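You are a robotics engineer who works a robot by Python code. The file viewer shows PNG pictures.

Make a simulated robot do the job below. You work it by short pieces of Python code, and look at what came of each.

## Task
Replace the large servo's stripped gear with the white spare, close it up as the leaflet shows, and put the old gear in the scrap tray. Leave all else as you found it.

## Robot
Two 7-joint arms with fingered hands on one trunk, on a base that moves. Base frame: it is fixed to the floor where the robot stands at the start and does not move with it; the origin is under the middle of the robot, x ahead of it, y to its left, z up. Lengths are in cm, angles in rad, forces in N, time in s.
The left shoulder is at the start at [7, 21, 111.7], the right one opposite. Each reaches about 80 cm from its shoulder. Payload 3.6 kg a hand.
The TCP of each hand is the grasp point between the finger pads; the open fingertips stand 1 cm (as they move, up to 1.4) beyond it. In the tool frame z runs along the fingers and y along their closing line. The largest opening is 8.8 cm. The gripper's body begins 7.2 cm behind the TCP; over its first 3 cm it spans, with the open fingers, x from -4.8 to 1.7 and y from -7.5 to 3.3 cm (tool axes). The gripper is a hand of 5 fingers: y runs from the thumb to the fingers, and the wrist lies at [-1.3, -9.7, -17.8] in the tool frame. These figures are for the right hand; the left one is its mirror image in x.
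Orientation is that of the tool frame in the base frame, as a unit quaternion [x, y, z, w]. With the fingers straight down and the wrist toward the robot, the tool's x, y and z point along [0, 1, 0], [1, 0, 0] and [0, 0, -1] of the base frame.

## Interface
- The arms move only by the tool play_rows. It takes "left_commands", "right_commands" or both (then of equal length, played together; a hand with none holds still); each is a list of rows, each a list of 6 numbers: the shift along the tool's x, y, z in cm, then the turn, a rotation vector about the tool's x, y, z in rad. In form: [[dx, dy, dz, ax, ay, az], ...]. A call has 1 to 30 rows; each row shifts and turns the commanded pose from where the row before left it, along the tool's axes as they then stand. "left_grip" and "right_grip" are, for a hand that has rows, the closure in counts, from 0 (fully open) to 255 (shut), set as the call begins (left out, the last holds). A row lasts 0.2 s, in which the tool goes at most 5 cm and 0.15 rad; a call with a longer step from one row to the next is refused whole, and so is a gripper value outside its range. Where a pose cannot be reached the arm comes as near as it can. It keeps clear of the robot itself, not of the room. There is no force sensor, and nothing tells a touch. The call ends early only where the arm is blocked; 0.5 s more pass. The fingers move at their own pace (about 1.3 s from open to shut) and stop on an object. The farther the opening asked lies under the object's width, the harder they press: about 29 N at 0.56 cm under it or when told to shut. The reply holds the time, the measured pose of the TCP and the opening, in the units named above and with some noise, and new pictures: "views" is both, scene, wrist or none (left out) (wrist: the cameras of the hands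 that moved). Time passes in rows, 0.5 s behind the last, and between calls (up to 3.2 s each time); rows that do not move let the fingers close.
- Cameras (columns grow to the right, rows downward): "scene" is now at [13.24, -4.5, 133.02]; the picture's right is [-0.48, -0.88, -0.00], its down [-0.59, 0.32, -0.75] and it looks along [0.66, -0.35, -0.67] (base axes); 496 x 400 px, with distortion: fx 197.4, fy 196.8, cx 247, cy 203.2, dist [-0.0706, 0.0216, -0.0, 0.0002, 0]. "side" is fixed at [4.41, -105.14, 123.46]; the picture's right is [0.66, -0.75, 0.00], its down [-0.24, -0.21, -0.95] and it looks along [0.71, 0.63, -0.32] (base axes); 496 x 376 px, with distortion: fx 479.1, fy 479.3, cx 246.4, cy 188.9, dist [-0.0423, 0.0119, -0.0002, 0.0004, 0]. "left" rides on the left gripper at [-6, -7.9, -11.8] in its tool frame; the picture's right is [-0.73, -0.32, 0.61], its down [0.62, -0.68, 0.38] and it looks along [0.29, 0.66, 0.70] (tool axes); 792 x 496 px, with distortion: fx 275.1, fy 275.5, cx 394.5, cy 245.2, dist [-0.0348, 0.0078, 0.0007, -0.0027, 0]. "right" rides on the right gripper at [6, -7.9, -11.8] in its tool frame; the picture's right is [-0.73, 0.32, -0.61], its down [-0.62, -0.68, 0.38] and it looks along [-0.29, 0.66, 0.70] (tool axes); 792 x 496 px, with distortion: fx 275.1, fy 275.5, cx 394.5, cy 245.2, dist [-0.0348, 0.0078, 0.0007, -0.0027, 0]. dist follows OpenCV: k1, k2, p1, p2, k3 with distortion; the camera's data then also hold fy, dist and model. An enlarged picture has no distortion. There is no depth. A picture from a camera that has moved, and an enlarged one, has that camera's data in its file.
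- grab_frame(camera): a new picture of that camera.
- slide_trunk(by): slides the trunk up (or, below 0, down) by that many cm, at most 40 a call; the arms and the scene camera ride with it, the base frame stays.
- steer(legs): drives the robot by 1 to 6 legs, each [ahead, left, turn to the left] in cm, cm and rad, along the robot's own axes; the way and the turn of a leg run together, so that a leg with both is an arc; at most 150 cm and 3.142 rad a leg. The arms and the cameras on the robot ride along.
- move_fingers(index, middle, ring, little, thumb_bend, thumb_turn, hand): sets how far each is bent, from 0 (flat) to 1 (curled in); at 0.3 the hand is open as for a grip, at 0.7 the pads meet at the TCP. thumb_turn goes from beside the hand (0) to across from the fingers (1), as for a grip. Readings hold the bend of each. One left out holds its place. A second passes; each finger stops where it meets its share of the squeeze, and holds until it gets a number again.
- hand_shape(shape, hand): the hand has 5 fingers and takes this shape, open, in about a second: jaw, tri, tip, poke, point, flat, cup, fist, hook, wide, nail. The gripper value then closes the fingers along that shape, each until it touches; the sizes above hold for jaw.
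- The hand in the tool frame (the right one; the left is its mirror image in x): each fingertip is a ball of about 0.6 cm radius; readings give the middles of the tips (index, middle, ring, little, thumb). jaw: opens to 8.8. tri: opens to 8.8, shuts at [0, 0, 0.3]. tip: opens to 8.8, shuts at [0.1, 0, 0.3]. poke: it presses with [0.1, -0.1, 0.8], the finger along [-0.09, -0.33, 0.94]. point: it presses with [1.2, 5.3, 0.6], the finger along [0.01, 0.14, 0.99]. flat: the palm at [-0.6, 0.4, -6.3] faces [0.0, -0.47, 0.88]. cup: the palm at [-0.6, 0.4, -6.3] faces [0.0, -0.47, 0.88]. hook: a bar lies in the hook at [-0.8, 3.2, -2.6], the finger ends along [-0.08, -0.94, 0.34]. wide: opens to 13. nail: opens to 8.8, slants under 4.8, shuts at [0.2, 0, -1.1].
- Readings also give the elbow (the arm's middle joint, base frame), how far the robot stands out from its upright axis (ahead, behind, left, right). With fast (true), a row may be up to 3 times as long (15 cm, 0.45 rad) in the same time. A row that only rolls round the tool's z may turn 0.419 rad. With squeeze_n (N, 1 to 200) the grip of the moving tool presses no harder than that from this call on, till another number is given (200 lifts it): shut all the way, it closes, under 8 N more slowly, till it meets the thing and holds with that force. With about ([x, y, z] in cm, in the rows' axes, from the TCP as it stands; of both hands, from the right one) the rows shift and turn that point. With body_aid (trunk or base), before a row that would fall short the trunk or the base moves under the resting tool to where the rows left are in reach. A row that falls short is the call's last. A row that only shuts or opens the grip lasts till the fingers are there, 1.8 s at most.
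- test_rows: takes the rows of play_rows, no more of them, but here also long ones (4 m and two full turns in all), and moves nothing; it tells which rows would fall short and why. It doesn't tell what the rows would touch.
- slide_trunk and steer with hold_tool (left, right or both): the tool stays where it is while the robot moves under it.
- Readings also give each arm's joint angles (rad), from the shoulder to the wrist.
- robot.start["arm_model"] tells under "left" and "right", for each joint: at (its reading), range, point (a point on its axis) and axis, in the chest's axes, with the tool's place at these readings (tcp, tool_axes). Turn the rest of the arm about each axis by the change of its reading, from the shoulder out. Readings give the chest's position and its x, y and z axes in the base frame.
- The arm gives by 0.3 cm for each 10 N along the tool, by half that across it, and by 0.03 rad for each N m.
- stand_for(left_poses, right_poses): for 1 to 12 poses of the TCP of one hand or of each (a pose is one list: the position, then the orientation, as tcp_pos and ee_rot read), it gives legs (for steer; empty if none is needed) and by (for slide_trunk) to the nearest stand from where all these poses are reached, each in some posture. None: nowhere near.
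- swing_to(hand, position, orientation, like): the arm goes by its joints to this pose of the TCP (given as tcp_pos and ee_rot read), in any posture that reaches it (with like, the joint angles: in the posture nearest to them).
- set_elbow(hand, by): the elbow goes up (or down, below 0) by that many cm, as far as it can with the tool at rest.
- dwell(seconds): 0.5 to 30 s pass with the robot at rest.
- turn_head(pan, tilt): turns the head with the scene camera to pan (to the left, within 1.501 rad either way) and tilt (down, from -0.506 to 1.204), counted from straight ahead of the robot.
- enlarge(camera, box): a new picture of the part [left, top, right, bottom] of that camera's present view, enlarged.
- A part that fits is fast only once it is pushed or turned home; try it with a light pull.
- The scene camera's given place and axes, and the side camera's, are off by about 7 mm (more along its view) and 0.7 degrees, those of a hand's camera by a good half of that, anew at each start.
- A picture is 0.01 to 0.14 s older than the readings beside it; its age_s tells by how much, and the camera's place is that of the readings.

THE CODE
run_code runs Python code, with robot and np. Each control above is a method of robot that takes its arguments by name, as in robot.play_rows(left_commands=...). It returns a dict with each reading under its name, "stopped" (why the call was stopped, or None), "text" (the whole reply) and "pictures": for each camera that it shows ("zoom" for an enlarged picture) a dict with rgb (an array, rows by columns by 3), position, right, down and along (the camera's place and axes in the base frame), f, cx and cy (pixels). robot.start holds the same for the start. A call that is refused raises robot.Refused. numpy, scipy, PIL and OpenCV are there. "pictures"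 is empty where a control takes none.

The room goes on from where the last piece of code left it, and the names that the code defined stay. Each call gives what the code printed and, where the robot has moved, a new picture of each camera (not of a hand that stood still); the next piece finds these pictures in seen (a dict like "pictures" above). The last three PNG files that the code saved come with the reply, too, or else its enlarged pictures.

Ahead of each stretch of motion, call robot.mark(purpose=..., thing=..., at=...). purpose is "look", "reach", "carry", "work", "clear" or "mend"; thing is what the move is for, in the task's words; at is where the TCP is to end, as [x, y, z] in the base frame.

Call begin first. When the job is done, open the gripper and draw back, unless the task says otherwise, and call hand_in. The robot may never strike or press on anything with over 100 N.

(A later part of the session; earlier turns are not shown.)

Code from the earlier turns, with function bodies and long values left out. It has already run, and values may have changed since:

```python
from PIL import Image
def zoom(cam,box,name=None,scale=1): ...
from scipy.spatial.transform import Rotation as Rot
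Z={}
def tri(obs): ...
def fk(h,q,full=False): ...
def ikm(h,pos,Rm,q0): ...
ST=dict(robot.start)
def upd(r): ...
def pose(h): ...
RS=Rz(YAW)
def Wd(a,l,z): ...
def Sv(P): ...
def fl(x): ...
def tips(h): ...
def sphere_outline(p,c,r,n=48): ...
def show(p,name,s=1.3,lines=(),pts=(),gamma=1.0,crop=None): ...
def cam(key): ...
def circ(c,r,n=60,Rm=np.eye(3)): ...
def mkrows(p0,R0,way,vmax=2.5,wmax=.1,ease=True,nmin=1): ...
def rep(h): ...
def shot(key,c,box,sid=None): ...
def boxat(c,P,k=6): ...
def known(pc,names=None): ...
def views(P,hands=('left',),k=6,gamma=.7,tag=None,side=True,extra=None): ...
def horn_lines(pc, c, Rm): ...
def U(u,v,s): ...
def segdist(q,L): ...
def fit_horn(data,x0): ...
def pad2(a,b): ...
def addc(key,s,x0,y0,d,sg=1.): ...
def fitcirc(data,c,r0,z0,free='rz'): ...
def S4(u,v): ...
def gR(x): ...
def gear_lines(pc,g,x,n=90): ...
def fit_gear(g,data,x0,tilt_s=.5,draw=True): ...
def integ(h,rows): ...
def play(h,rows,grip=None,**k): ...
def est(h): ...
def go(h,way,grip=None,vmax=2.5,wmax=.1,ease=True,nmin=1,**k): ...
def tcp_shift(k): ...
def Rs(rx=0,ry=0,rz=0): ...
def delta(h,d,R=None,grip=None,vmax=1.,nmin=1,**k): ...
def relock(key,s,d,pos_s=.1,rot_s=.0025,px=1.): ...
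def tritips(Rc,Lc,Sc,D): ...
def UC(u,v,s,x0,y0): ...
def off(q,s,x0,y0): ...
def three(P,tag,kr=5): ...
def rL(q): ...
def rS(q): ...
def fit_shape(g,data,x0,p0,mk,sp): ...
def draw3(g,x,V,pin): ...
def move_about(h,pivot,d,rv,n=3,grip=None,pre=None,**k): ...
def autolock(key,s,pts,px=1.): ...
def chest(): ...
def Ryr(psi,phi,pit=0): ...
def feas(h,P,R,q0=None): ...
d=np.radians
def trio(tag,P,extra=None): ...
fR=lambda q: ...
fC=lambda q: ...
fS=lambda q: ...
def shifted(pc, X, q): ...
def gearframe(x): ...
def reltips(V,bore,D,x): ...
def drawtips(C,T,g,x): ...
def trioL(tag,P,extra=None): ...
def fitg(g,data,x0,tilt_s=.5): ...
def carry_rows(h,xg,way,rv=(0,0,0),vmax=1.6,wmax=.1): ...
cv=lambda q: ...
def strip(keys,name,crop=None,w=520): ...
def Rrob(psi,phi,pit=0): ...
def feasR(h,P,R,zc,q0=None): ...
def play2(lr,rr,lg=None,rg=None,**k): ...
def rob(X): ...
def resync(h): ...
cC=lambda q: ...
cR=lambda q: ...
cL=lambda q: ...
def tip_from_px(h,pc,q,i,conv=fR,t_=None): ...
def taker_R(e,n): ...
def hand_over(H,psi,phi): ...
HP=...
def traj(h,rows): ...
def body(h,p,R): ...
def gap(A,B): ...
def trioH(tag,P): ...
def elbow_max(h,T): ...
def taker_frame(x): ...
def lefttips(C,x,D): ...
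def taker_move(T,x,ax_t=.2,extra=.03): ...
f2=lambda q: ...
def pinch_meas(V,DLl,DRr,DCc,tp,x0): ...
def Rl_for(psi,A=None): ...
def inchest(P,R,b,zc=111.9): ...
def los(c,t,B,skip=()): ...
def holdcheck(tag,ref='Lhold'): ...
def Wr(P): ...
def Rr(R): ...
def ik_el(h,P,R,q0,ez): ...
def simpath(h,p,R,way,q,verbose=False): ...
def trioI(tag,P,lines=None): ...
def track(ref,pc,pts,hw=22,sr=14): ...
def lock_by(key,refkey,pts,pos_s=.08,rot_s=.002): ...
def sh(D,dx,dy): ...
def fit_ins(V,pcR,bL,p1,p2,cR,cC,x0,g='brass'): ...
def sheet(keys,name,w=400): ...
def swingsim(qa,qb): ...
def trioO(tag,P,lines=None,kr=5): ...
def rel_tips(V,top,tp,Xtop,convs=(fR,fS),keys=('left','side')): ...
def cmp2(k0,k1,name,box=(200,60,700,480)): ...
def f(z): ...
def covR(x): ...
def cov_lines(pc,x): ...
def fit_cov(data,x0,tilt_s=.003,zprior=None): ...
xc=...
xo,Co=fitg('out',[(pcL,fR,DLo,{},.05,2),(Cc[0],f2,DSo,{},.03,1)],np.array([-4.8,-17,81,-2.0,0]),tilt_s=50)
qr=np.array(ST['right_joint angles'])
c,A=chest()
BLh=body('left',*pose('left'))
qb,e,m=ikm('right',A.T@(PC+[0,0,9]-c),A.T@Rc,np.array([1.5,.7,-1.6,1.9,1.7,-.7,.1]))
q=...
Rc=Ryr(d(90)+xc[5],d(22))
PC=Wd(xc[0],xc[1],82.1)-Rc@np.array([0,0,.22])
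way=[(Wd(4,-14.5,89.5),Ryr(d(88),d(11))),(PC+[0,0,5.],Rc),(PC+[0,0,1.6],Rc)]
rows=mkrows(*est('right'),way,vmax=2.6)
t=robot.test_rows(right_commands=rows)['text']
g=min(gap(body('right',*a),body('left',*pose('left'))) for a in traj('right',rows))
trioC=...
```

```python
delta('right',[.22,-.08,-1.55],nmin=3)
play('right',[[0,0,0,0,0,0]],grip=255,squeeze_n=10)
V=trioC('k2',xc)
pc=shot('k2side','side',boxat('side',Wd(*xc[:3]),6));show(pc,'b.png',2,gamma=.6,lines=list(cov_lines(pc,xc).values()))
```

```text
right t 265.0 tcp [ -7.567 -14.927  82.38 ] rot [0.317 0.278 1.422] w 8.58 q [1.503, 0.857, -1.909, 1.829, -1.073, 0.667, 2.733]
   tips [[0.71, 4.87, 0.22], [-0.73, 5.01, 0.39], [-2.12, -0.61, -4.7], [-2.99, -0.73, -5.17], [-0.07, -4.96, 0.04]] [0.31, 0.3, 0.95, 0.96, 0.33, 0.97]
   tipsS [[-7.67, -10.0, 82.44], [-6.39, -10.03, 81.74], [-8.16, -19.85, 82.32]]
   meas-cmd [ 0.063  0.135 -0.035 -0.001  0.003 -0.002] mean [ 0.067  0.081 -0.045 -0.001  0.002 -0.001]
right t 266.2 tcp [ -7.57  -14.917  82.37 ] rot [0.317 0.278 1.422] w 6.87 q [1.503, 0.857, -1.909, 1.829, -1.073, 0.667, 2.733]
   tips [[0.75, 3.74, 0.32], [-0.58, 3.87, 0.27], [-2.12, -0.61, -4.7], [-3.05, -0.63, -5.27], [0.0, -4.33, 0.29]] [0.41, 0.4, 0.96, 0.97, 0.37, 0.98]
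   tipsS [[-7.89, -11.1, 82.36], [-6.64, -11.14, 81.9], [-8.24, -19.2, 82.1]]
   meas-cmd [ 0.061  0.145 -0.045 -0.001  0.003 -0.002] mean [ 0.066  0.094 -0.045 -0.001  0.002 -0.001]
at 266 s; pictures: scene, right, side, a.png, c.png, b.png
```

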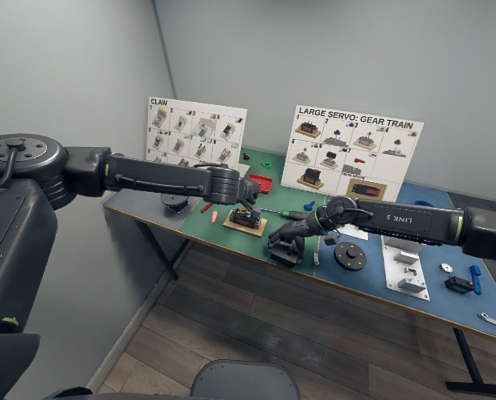

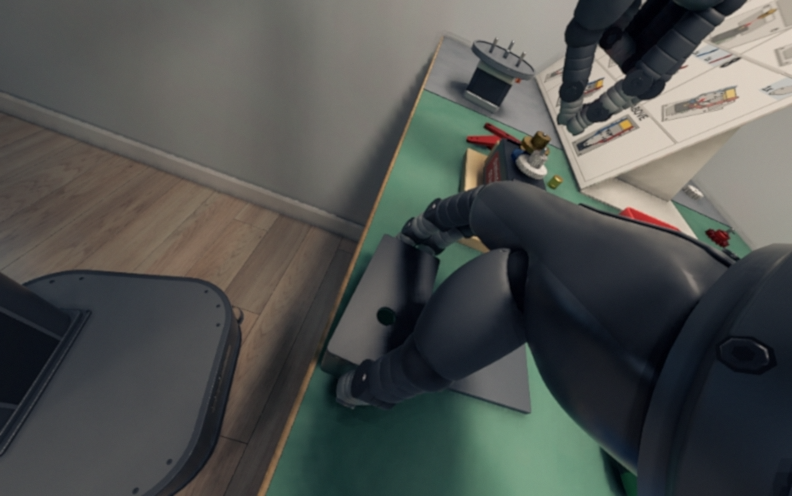

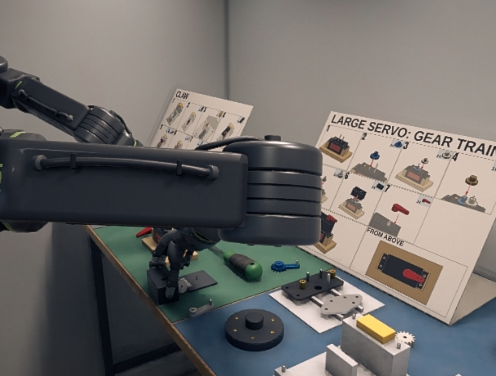

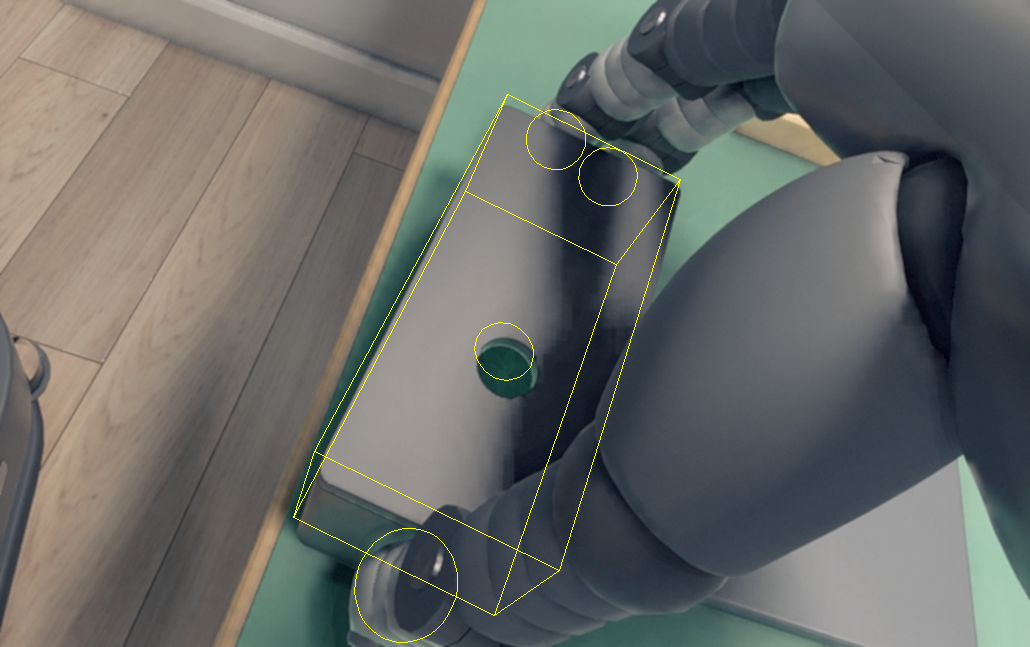

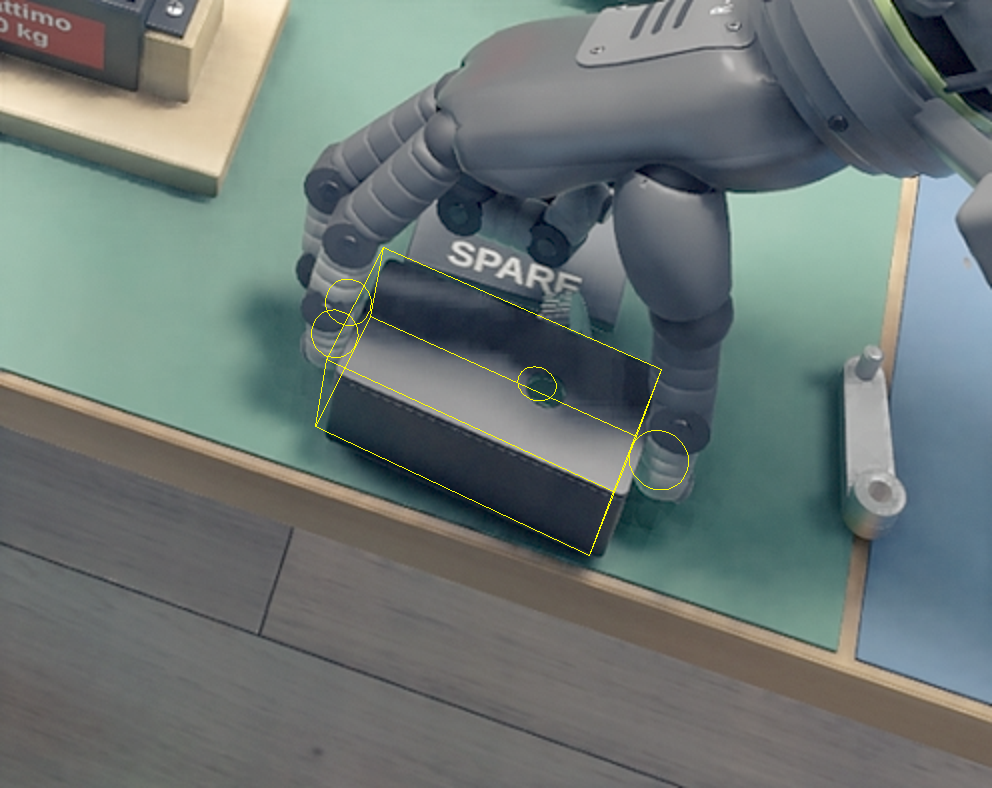

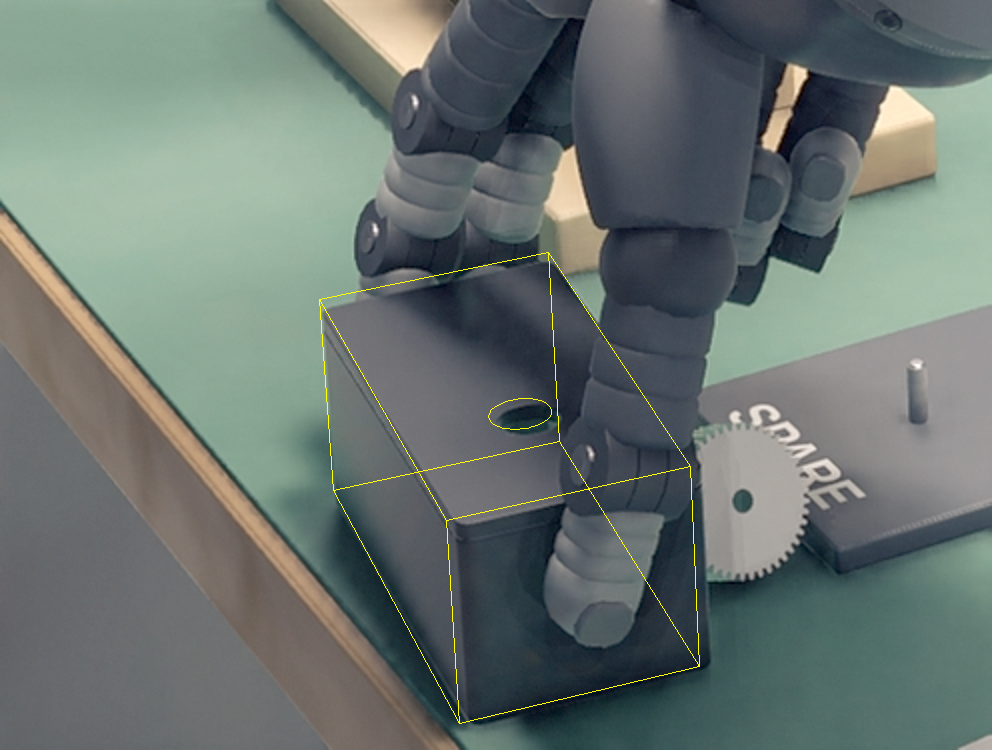

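```python
CBX=[250,190,514,420]
Z['Ch0']=zoom('right',CBX)
p,R=est('right')
robot.mark(purpose='mend',thing='cover (it blocks the fallen output gear)',at=fl(Wd(5.5,-21.5,88.8)))
go('right',[(p+RS@np.array([-.2,0,.4]),R),(p+RS@np.array([-.3,0,3.]),R)],vmax=1.)
Z['Ch1']=zoom('right',CBX)
def cmp2(k0,k1,name,box=None,g=.6):
    a=np.asarray(Z[k0]['rgb']);b=np.asarray(Z[k1]['rgb'])
    if box: a=a[box[1]:box[3],box[0]:box[2]];b=b[box[1]:box[3],box[0]:box[2]]
    Image.fromarray((255*(np.hstack([a,b])/255.)**g).astype(np.uint8)).save(name)
cmp2('Ch0','Ch1','a.png')
pc=shot('k3side','side',boxat('side',Wd(-6,-16,83),6));show(pc,'b.png',2,gamma=.6,lines=list(gear_lines(pc,'out',xo).values()))
```

```text
right t 268.3 tcp [ -7.852 -14.984  85.23 ] rot [0.317 0.278 1.422] w 6.92 q [1.567, 0.88, -1.899, 1.88, -1.07, 0.703, 2.791]
   tips [[0.7, 3.8, 0.41], [-0.58, 3.87, 0.27], [-2.14, -0.5, -5.48], [-3.09, -0.5, -5.98], [0.05, -4.22, 0.28]] [0.41, 0.4, 1.0, 1.0, 0.37, 0.99]
   tipsS [[-8.16, -11.11, 85.11], [-6.92, -11.2, 84.76], [-8.55, -19.15, 84.99]]
   meas-cmd [ 0.085  0.081 -0.185 -0.001  0.003 -0.002] mean [ 0.069  0.092 -0.068 -0.001  0.002 -0.001]
at 268 s; pictures: scene, right, side, a.png, b.png
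```

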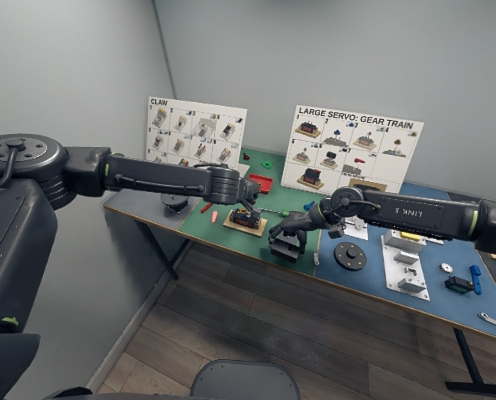

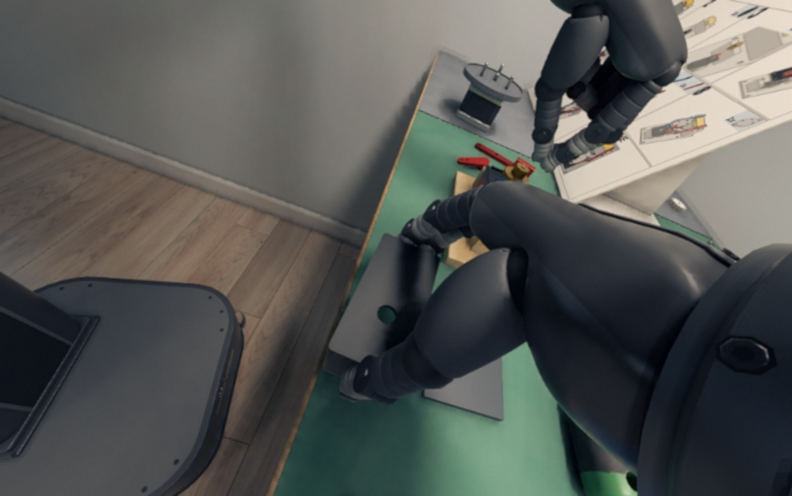

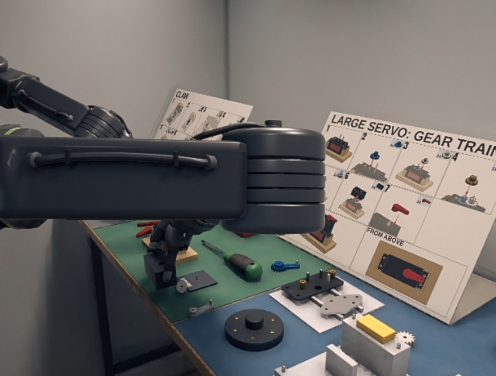

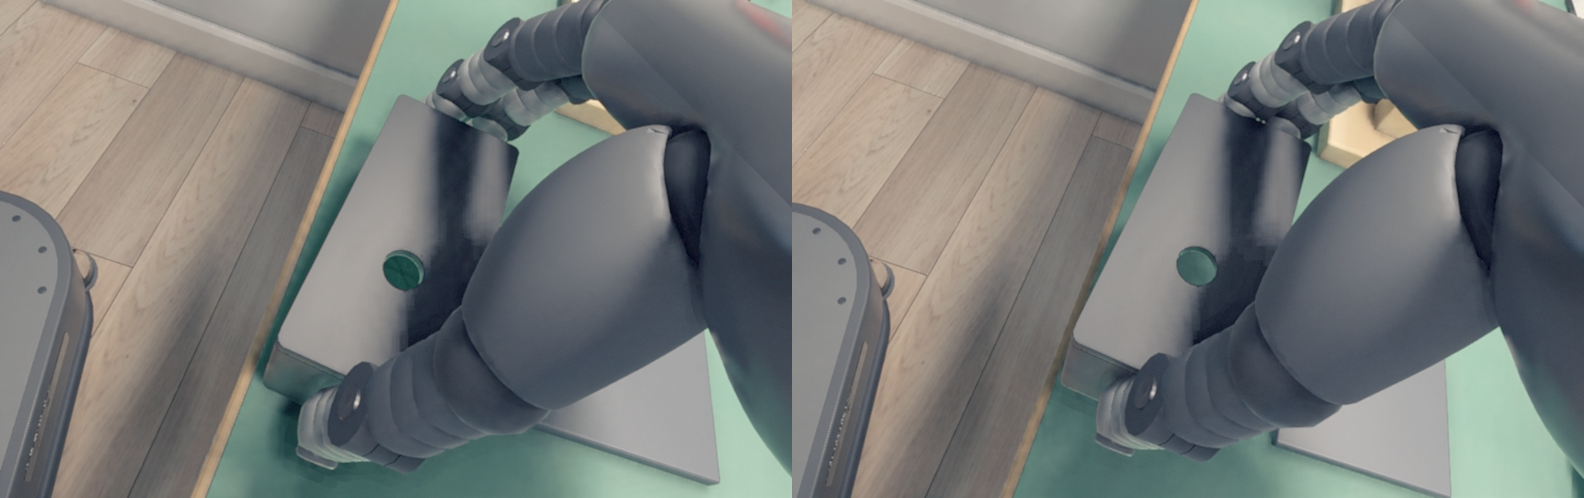

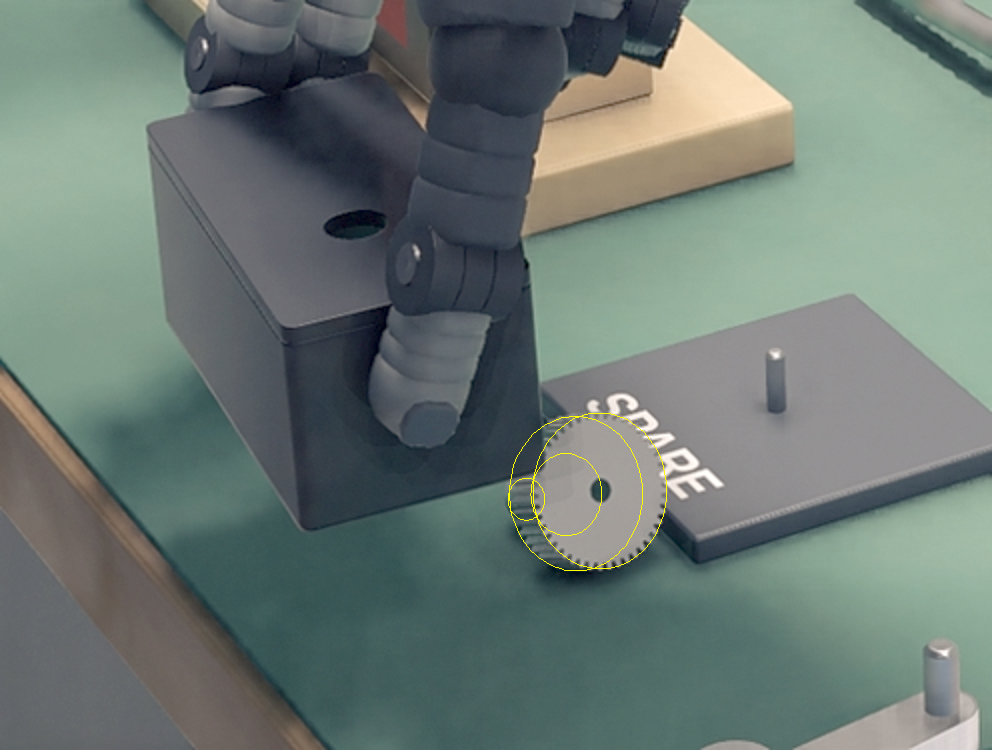

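```python
F=gearframe(xo);ax=F[:,0];az=np.arctan2(ax[1],ax[0]);el=np.arcsin(ax[2]);print(np.degrees([az,el]))
R0=Rrob(az-np.pi/2,el-d(8));Rp=RS@Rot.from_rotvec(-ax*d(6)).as_matrix()@R0
print('index side up',(RS.T@Rp)[:,1],'axis in tool',Rp.T@RS@ax)
WC=xo[:3]+ax*.35
PGp=Wd(*WC)-Rp@np.array([0,.02,.33])+RS@F[:,2]*.03
wayR=[(Wd(-5,-17.5,88.8),est('right')[1]),(Wd(5.5,-21.5,88.8),est('right')[1])]
rowsR=mkrows(*est('right'),wayR,vmax=2.4)
Rmid=Ryr(d(0),d(-12))
wayL=[(Wd(-3.5,-6.5,91),Rmid),(PGp+RS@np.array([0,1.5,4.5]),Rp),(PGp+[0,0,1.8],Rp)]
rowsL=mkrows(*est('left'),wayL,vmax=1.9)
rowsL=[[0.]*6]*2+rowsL;print(len(rowsL),len(rowsR))
n=max(len(rowsL),len(rowsR));rl=rowsL+[[0.]*6]*(n-len(rowsL));rr=rowsR+[[0.]*6]*(n-len(rowsR))
print(robot.test_rows(left_commands=rl,right_commands=rr)['text'])
print([round(gap(body('left',*a),body('right',*b)),1) for a,b in zip(traj('left',rl),traj('right',rr))])
qp,mm,ee=simpath('left',*est('left'),wayL+[(PGp,Rp)],np.array(ST['left_joint angles']),True)
print(Sv(body('left',PGp,Rp)).round(1).tolist())
```

```text
[100.051 -26.602]
index side up [0.971 0.22  0.093] axis in tool [ 0.99   0.    -0.139]
16 9
every row is in reach
left fingertips at the last pose, as now bent (base frame): [[51.6, -47.5, 83.3], [51.8, -46.3, 82.4], [51.0, -42.0, 86.2], [50.9, -40.9, 86.0], [51.2, -46.9, 82.9]]
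right fingertips at the last pose, as now bent (base frame): [[61.1, -50.5, 88.7], [62.3, -50.9, 88.3], [63.8, -56.3, 93.1], [64.8, -56.7, 93.1], [58.6, -58.1, 88.5]]
[np.float64(7.1), np.float64(7.5), np.float64(8.2), np.float64(9.7), np.float64(9.1), np.float64(9.0), np.float64(9.4), np.float64(9.6), np.float64(9.6), np.float64(8.9), np.float64(8.3), np.float64(7.9), np.float64(7.6), np.float64(7.4), np.float64(7.4), np.float64(7.4)]
[53.  0. 90.] [ 1.7   0.5  -1.87  1.91  0.85 -0.98  1.3 ] 0.0 [ 35.  33. 114.]
[51. -1. 91.] [ 1.68  0.5  -1.84  1.93  0.91 -0.99  1.36] 0.0 [ 35.  33. 114.]
[50. -2. 91.] [ 1.67  0.5  -1.8   1.94  0.96 -0.99  1.43] 0.0 [ 35.  33. 114.]
[49. -4. 90.] [ 1.61  0.49 -1.78  1.97  0.87 -0.98  1.56] 0.0 [ 35.  33. 112.]
[48. -5. 89.] [ 1.51  0.48 -1.75  2.    0.72 -0.99  1.72] 0.0 [ 35.  33. 110.]
[47. -7. 87.] [ 1.41  0.46 -1.73  2.02  0.55 -1.    1.87] 0.0 [ 35.  32. 107.]
[46. -9. 86.] [ 1.3   0.43 -1.7   2.02  0.39 -1.01  2.  ] 0.0 [ 35.  32. 104.]
[ 45. -11.  84.] [ 1.22  0.39 -1.71  1.98  0.29 -1.01  2.05] 0.0 [ 35.  30. 101.]
[ 45. -11.  81.] [ 1.17  0.37 -1.74  1.93  0.21 -0.98  2.07] 0.0 [ 34.  30. 100.]
[[-2.6, -16.0, 81.3], [-1.9, -15.3, 82.6], [-1.7, -14.3, 84.4], [-4.0, -12.8, 87.8], [-2.9, -13.1, 83.7], [-3.5, -11.8, 83.1], [-4.4, -10.7, 82.6], [-5.5, -9.2, 85.0], [-4.5, -10.8, 86.6], [-7.3, -17.1, 80.8], [-8.6, -16.5, 82.0], [-10.2, -15.2, 84.2], [-11.3, -13.7, 86.6], [-9.0, -10.7, 88.2], [-13.6, -9.7, 90.7], [-18.2, -7.9, 94.2], [-14.3, -16.7, 93.6], [-15.2, -13.5, 94.0]]
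at 268 s; pictures: scene, side
```

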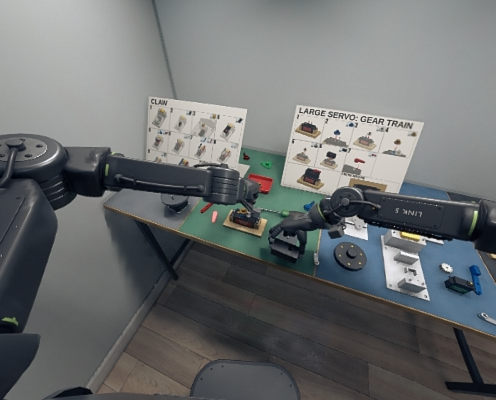

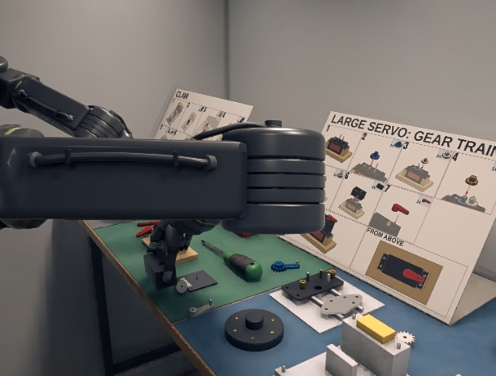

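```python
robot.mark(purpose='mend',thing='output gear',at=fl(PGp))
upd(robot.hand_shape(shape='tip',hand='left'))
play2(rl,rr,lg=160)
def trioG(tag,P):
    o={}
    o['left']=pc=shot(tag+'left','left',boxat('left',P,5));show(pc,'a.png',1.3,gamma=.6)
    o['right']=pc=shot(tag+'right','right',boxat('right',P,6));show(pc,'b.png',1.3,gamma=.6)
    o['side']=pc=shot(tag+'side','side',boxat('side',P,6));show(pc,'c.png',4,gamma=.6,crop=(124,90,372,280))
    return o
f4=lambda q:UC(*q,4,124,90)
V=trioG('q1',Wd(*WC)+[0,0,.6])
for pc,nm,s,cr in zip(V.values(),'abc',(1.3,1.3,4),(None,None,(124,90,372,280))):
    show(pc,nm+'.png',s,gamma=.6,crop=cr,lines=list(gear_lines(pc,'out',xo).values())+[sphere_outline(pc,t,r_) for t,r_ in zip(tips('left')[[0,4]],(.57,.68))])
```

```text
left t 273.0 tcp [ -4.919 -16.491  83.23 ] rot [-0.588 -0.158  0.182] w 3.46 q [1.232, 0.377, -1.735, 1.983, 0.267, -1.019, 2.075]
   tips [[0.05, 2.24, 0.28], [0.79, -0.23, -3.88], [2.03, -0.64, -4.61], [3.0, -0.76, -5.24], [0.0, -2.38, 0.19]] [0.55, 0.93, 0.95, 0.97, 0.54, 1.0]
   tipsS [[-2.69, -16.12, 83.19], [-6.01, -13.82, 85.95], [-7.19, -17.1, 82.85]]
   meas-cmd [ 0.074 -0.057  0.149  0.004  0.    -0.002]
right t 273.0 tcp [  5.553 -21.393  88.82 ] rot [0.317 0.278 1.422] w 6.83 q [1.557, 0.834, -1.758, 1.316, -0.796, 1.126, 2.37]
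   tips [[0.87, 3.83, 0.35], [-0.77, 3.78, 0.35], [-2.15, -0.4, -5.56], [-3.09, -0.5, -5.98], [0.05, -4.22, 0.28]] [0.41, 0.41, 1.0, 1.0, 0.37, 0.99]
   tipsS [[5.12, -17.47, 88.82], [6.62, -17.72, 88.21], [4.86, -25.56, 88.58]]
   meas-cmd [ 0.122  0.184 -0.074 -0.001  0.003 -0.002]
at 273 s; pictures: scene, right, left, side, a.png, b.png, c.png
```

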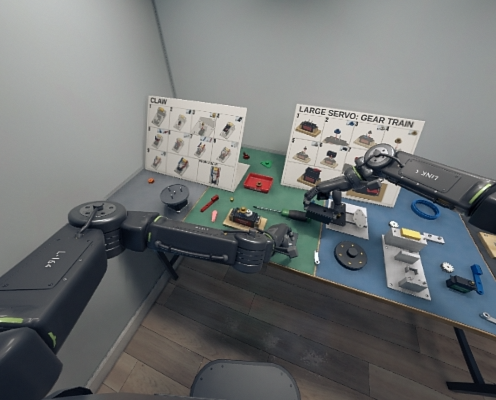

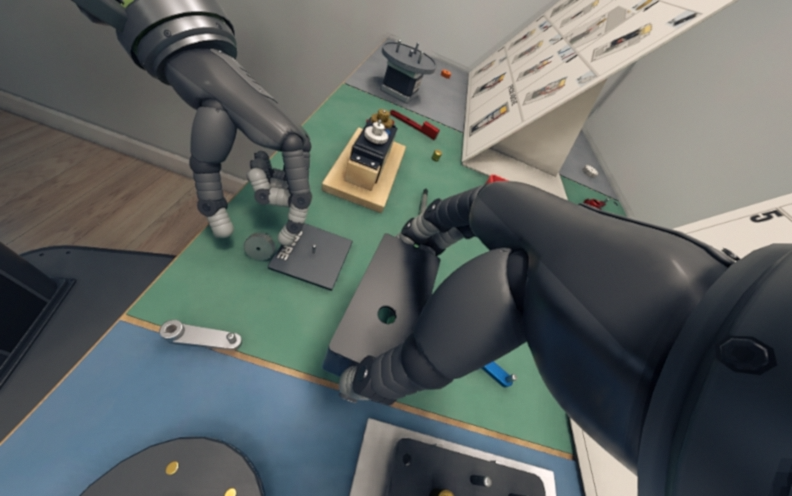

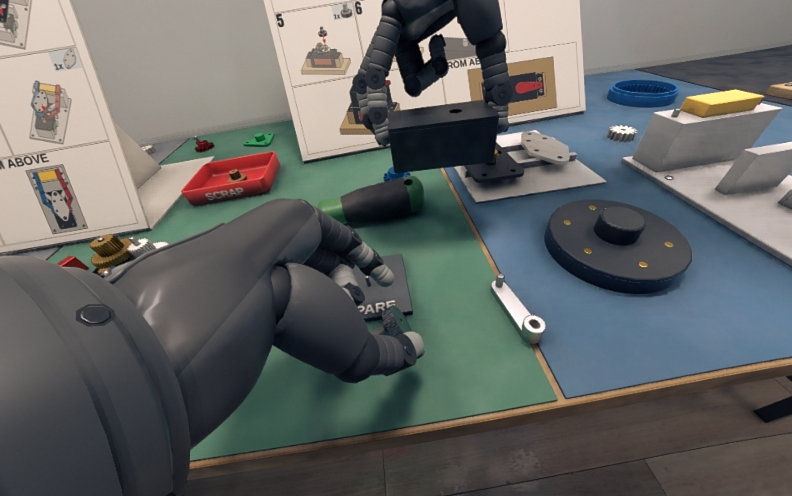

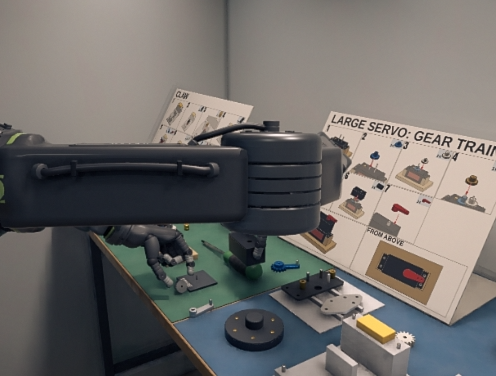

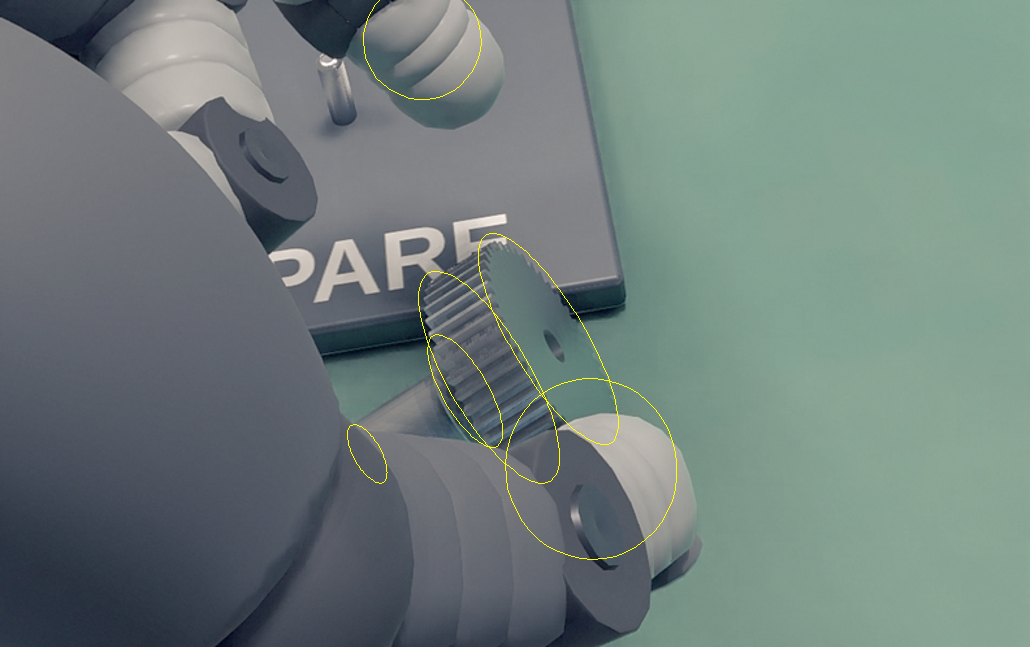

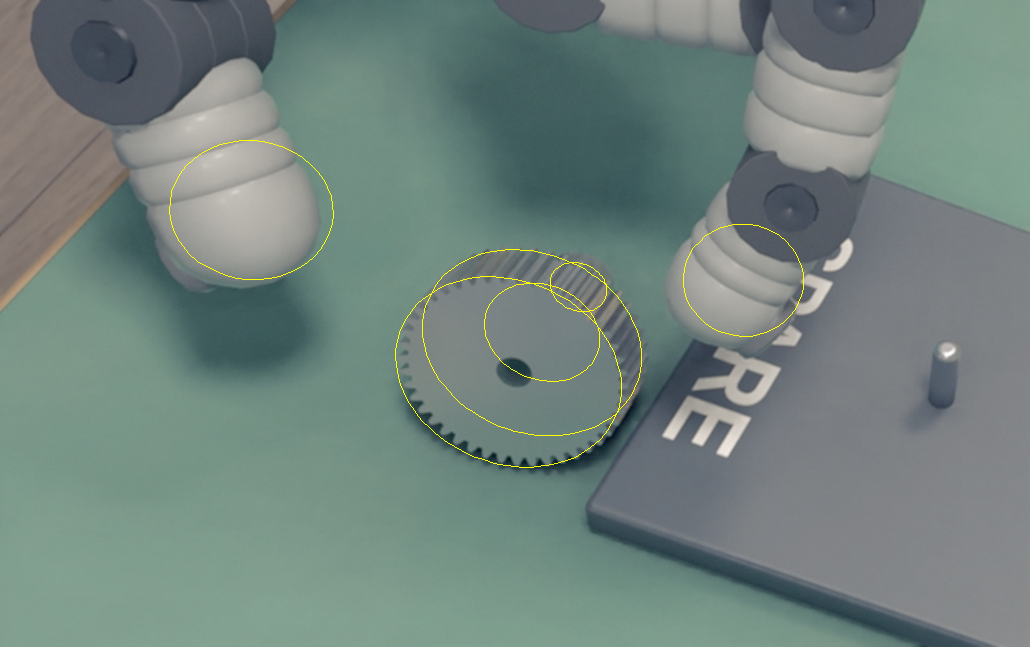

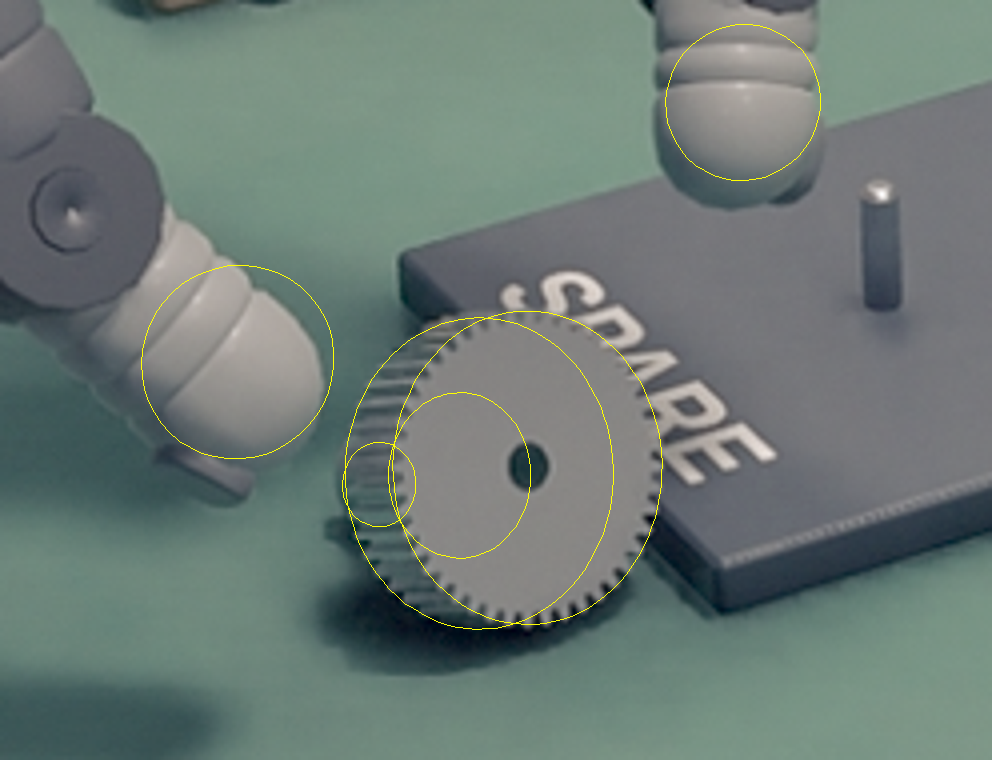

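```python
def pinch2(V,Ds,tp,x0,g='out',half=.35):
    ks=('left','right','side');cv=(fR,fR,f4)
    x_,C=fitg(g,[(V[k],c_,D,{},ps,sg) for k,c_,D,ps,sg in zip(ks,cv,Ds,(.15,.15,.05),(1.3,1.3,.6))],x0,tilt_s=50)
    Fx=gearframe(x_);a_=Fx[:,0];print('az',np.degrees(np.arctan2(a_[1],a_[0])),'el',np.degrees(np.arcsin(a_[2])));out={}
    for (nme,qs),i in zip(tp.items(),(0,4)):
        X,er=tri([(c_,)+tuple(f(q)) for c_,f,q in zip(C,cv,qs) if q is not None]);out[nme]=Sv(X)
        print(nme,Sv(X),'axial,lat,up',(Sv(X)-x_[:3])@Fx,'res',er,'| left only',(Sv(tip_from_px('left',C[0],qs[0],i))-x_[:3])@Fx)
    for pc,nm,s,cr in zip(C,'abc',(1.3,1.3,4),(None,None,(124,90,372,280))):
        show(pc,nm+'.png',s,gamma=.6,crop=cr,lines=list(gear_lines(pc,g,x_).values())+[sphere_outline(pc,Wd(*out[k]),r_) for k,r_ in zip(out,(.57,.68))])
    print('mid to wheel centre',x_[:3]+Fx@[half,0,0]-(out['index']+out['thumb'])/2)
    return x_,out,C
DL={'b':(554,345),'wb':[(495,238),(530,255),(565,300),(600,365),(485,270),(497,315),(520,370),(545,410)],'wt':[(428,275),(423,300),(440,365),(480,432)]}
DR={'b':(514,372),'wb':[(400,350),(412,400),(460,450),(530,468),(600,445),(625,385),(600,320),(480,277),(425,300)],'wt':[(520,250),(600,270),(645,350)]}
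DS={'b':(528,465),'wb':[(528,312),(620,350),(662,465),(620,585),(528,628),(430,580),(392,470),(430,360)],'wt':[(343,470),(380,360),(400,600)]}
xo,to,Co=pinch2(V,(DL,DR,DS),{'index':[(445,70),(727,290),(738,130)],'thumb':[(610,500),(240,218),(230,375)]},xo)
```

```text
out bottom [ -4.941 -16.999  81.264] tilt [-1.992 -0.305] rms 1.15 sd [0.071 0.119 0.088 0.01  0.026] 
 cam shifts [[0.09, -0.08, 0.02], [-0.16, -0.03, -0.09], [0.0, 0.01, 0.01]]
az 98.69614457600268 el -25.460671470034832
index [ -2.914 -16.379  83.132] axial,lat,up [-0.527 -2.097  1.818] res [0.042 0.023 0.047] | left only [-0.465 -2.18   1.672]
thumb [ -7.36  -17.301  82.855] axial,lat,up [-0.624  2.437  1.466] res [0.037 0.023 0.04 ] | left only [-0.562  2.405  1.341]
mid to wheel centre [ 0.149  0.154 -1.88 ]
at 273 s; pictures: a.png, b.png, c.png
```

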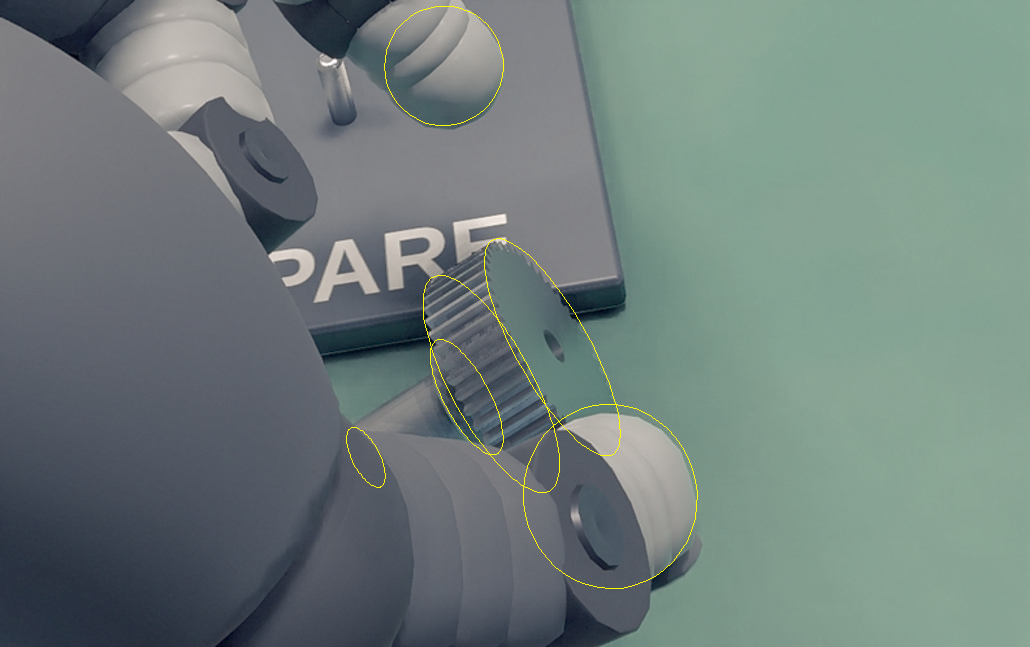

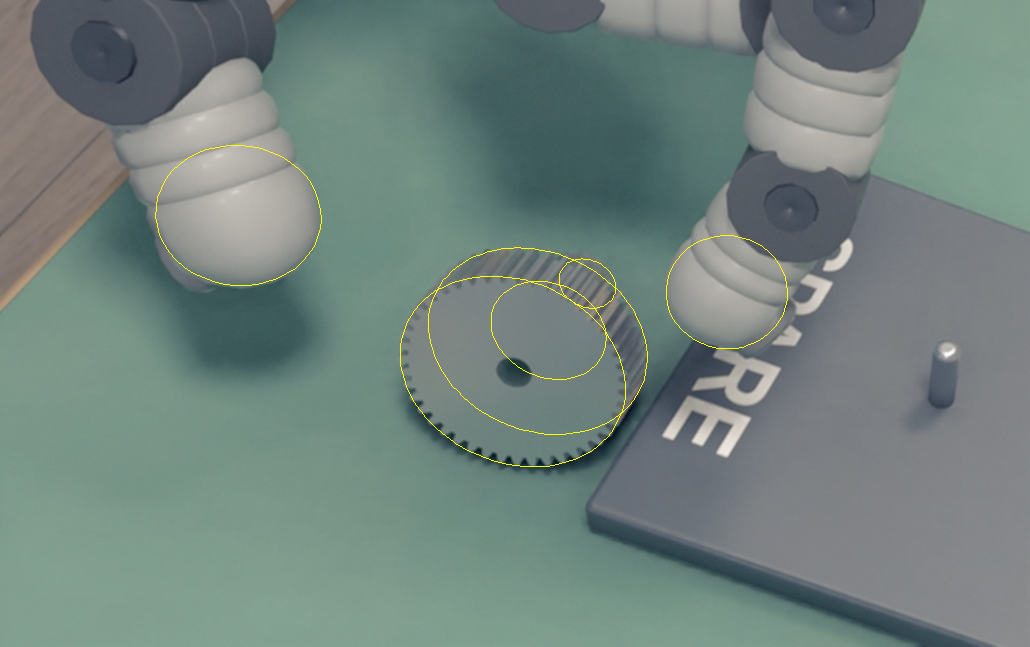

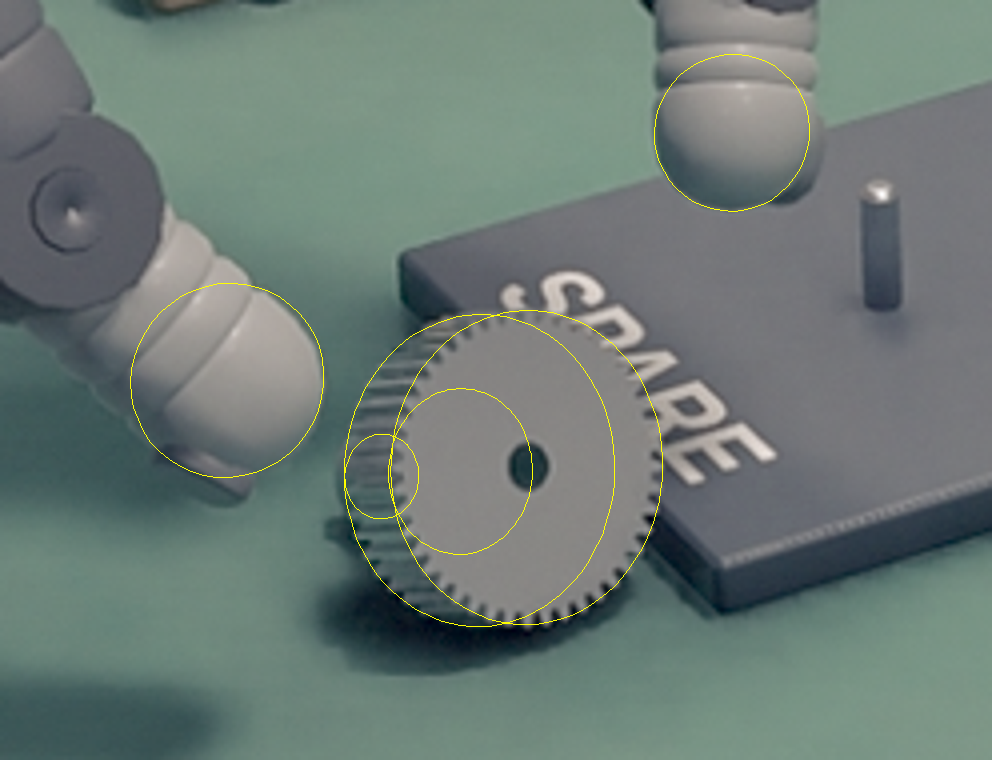

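```python
Fx=gearframe(xo);dv=Fx@[.91,-.01,-1.55];print(dv)
mid=Wd(*((to['index']+to['thumb'])/2))
move_about('left',mid,dv,[0,0,-d(1.3)],n=4)
V=trioG('q2',Wd(*WC)+[0,0,.2])
```

```text
[-0.014  0.155 -1.791]
left t 274.2 tcp [ -5.19  -16.296  81.37 ] rot [-0.593 -0.151  0.16 ] w 3.46 q [1.197, 0.382, -1.763, 1.948, 0.216, -0.96, 2.082]
   tips [[0.05, 2.24, 0.28], [0.79, -0.23, -3.88], [2.03, -0.64, -4.61], [3.0, -0.76, -5.24], [0.0, -2.38, 0.19]] [0.55, 0.93, 0.95, 0.97, 0.54, 1.0]
   tipsS [[-2.96, -15.97, 81.33], [-6.23, -13.59, 84.08], [-7.48, -16.86, 80.99]]
   meas-cmd [-0.194 -0.012  0.08   0.001 -0.    -0.002] mean [-0.061  0.035  0.041  0.     0.001  0.001]
at 274 s; pictures: scene, left, side, a.png, b.png, c.png
```

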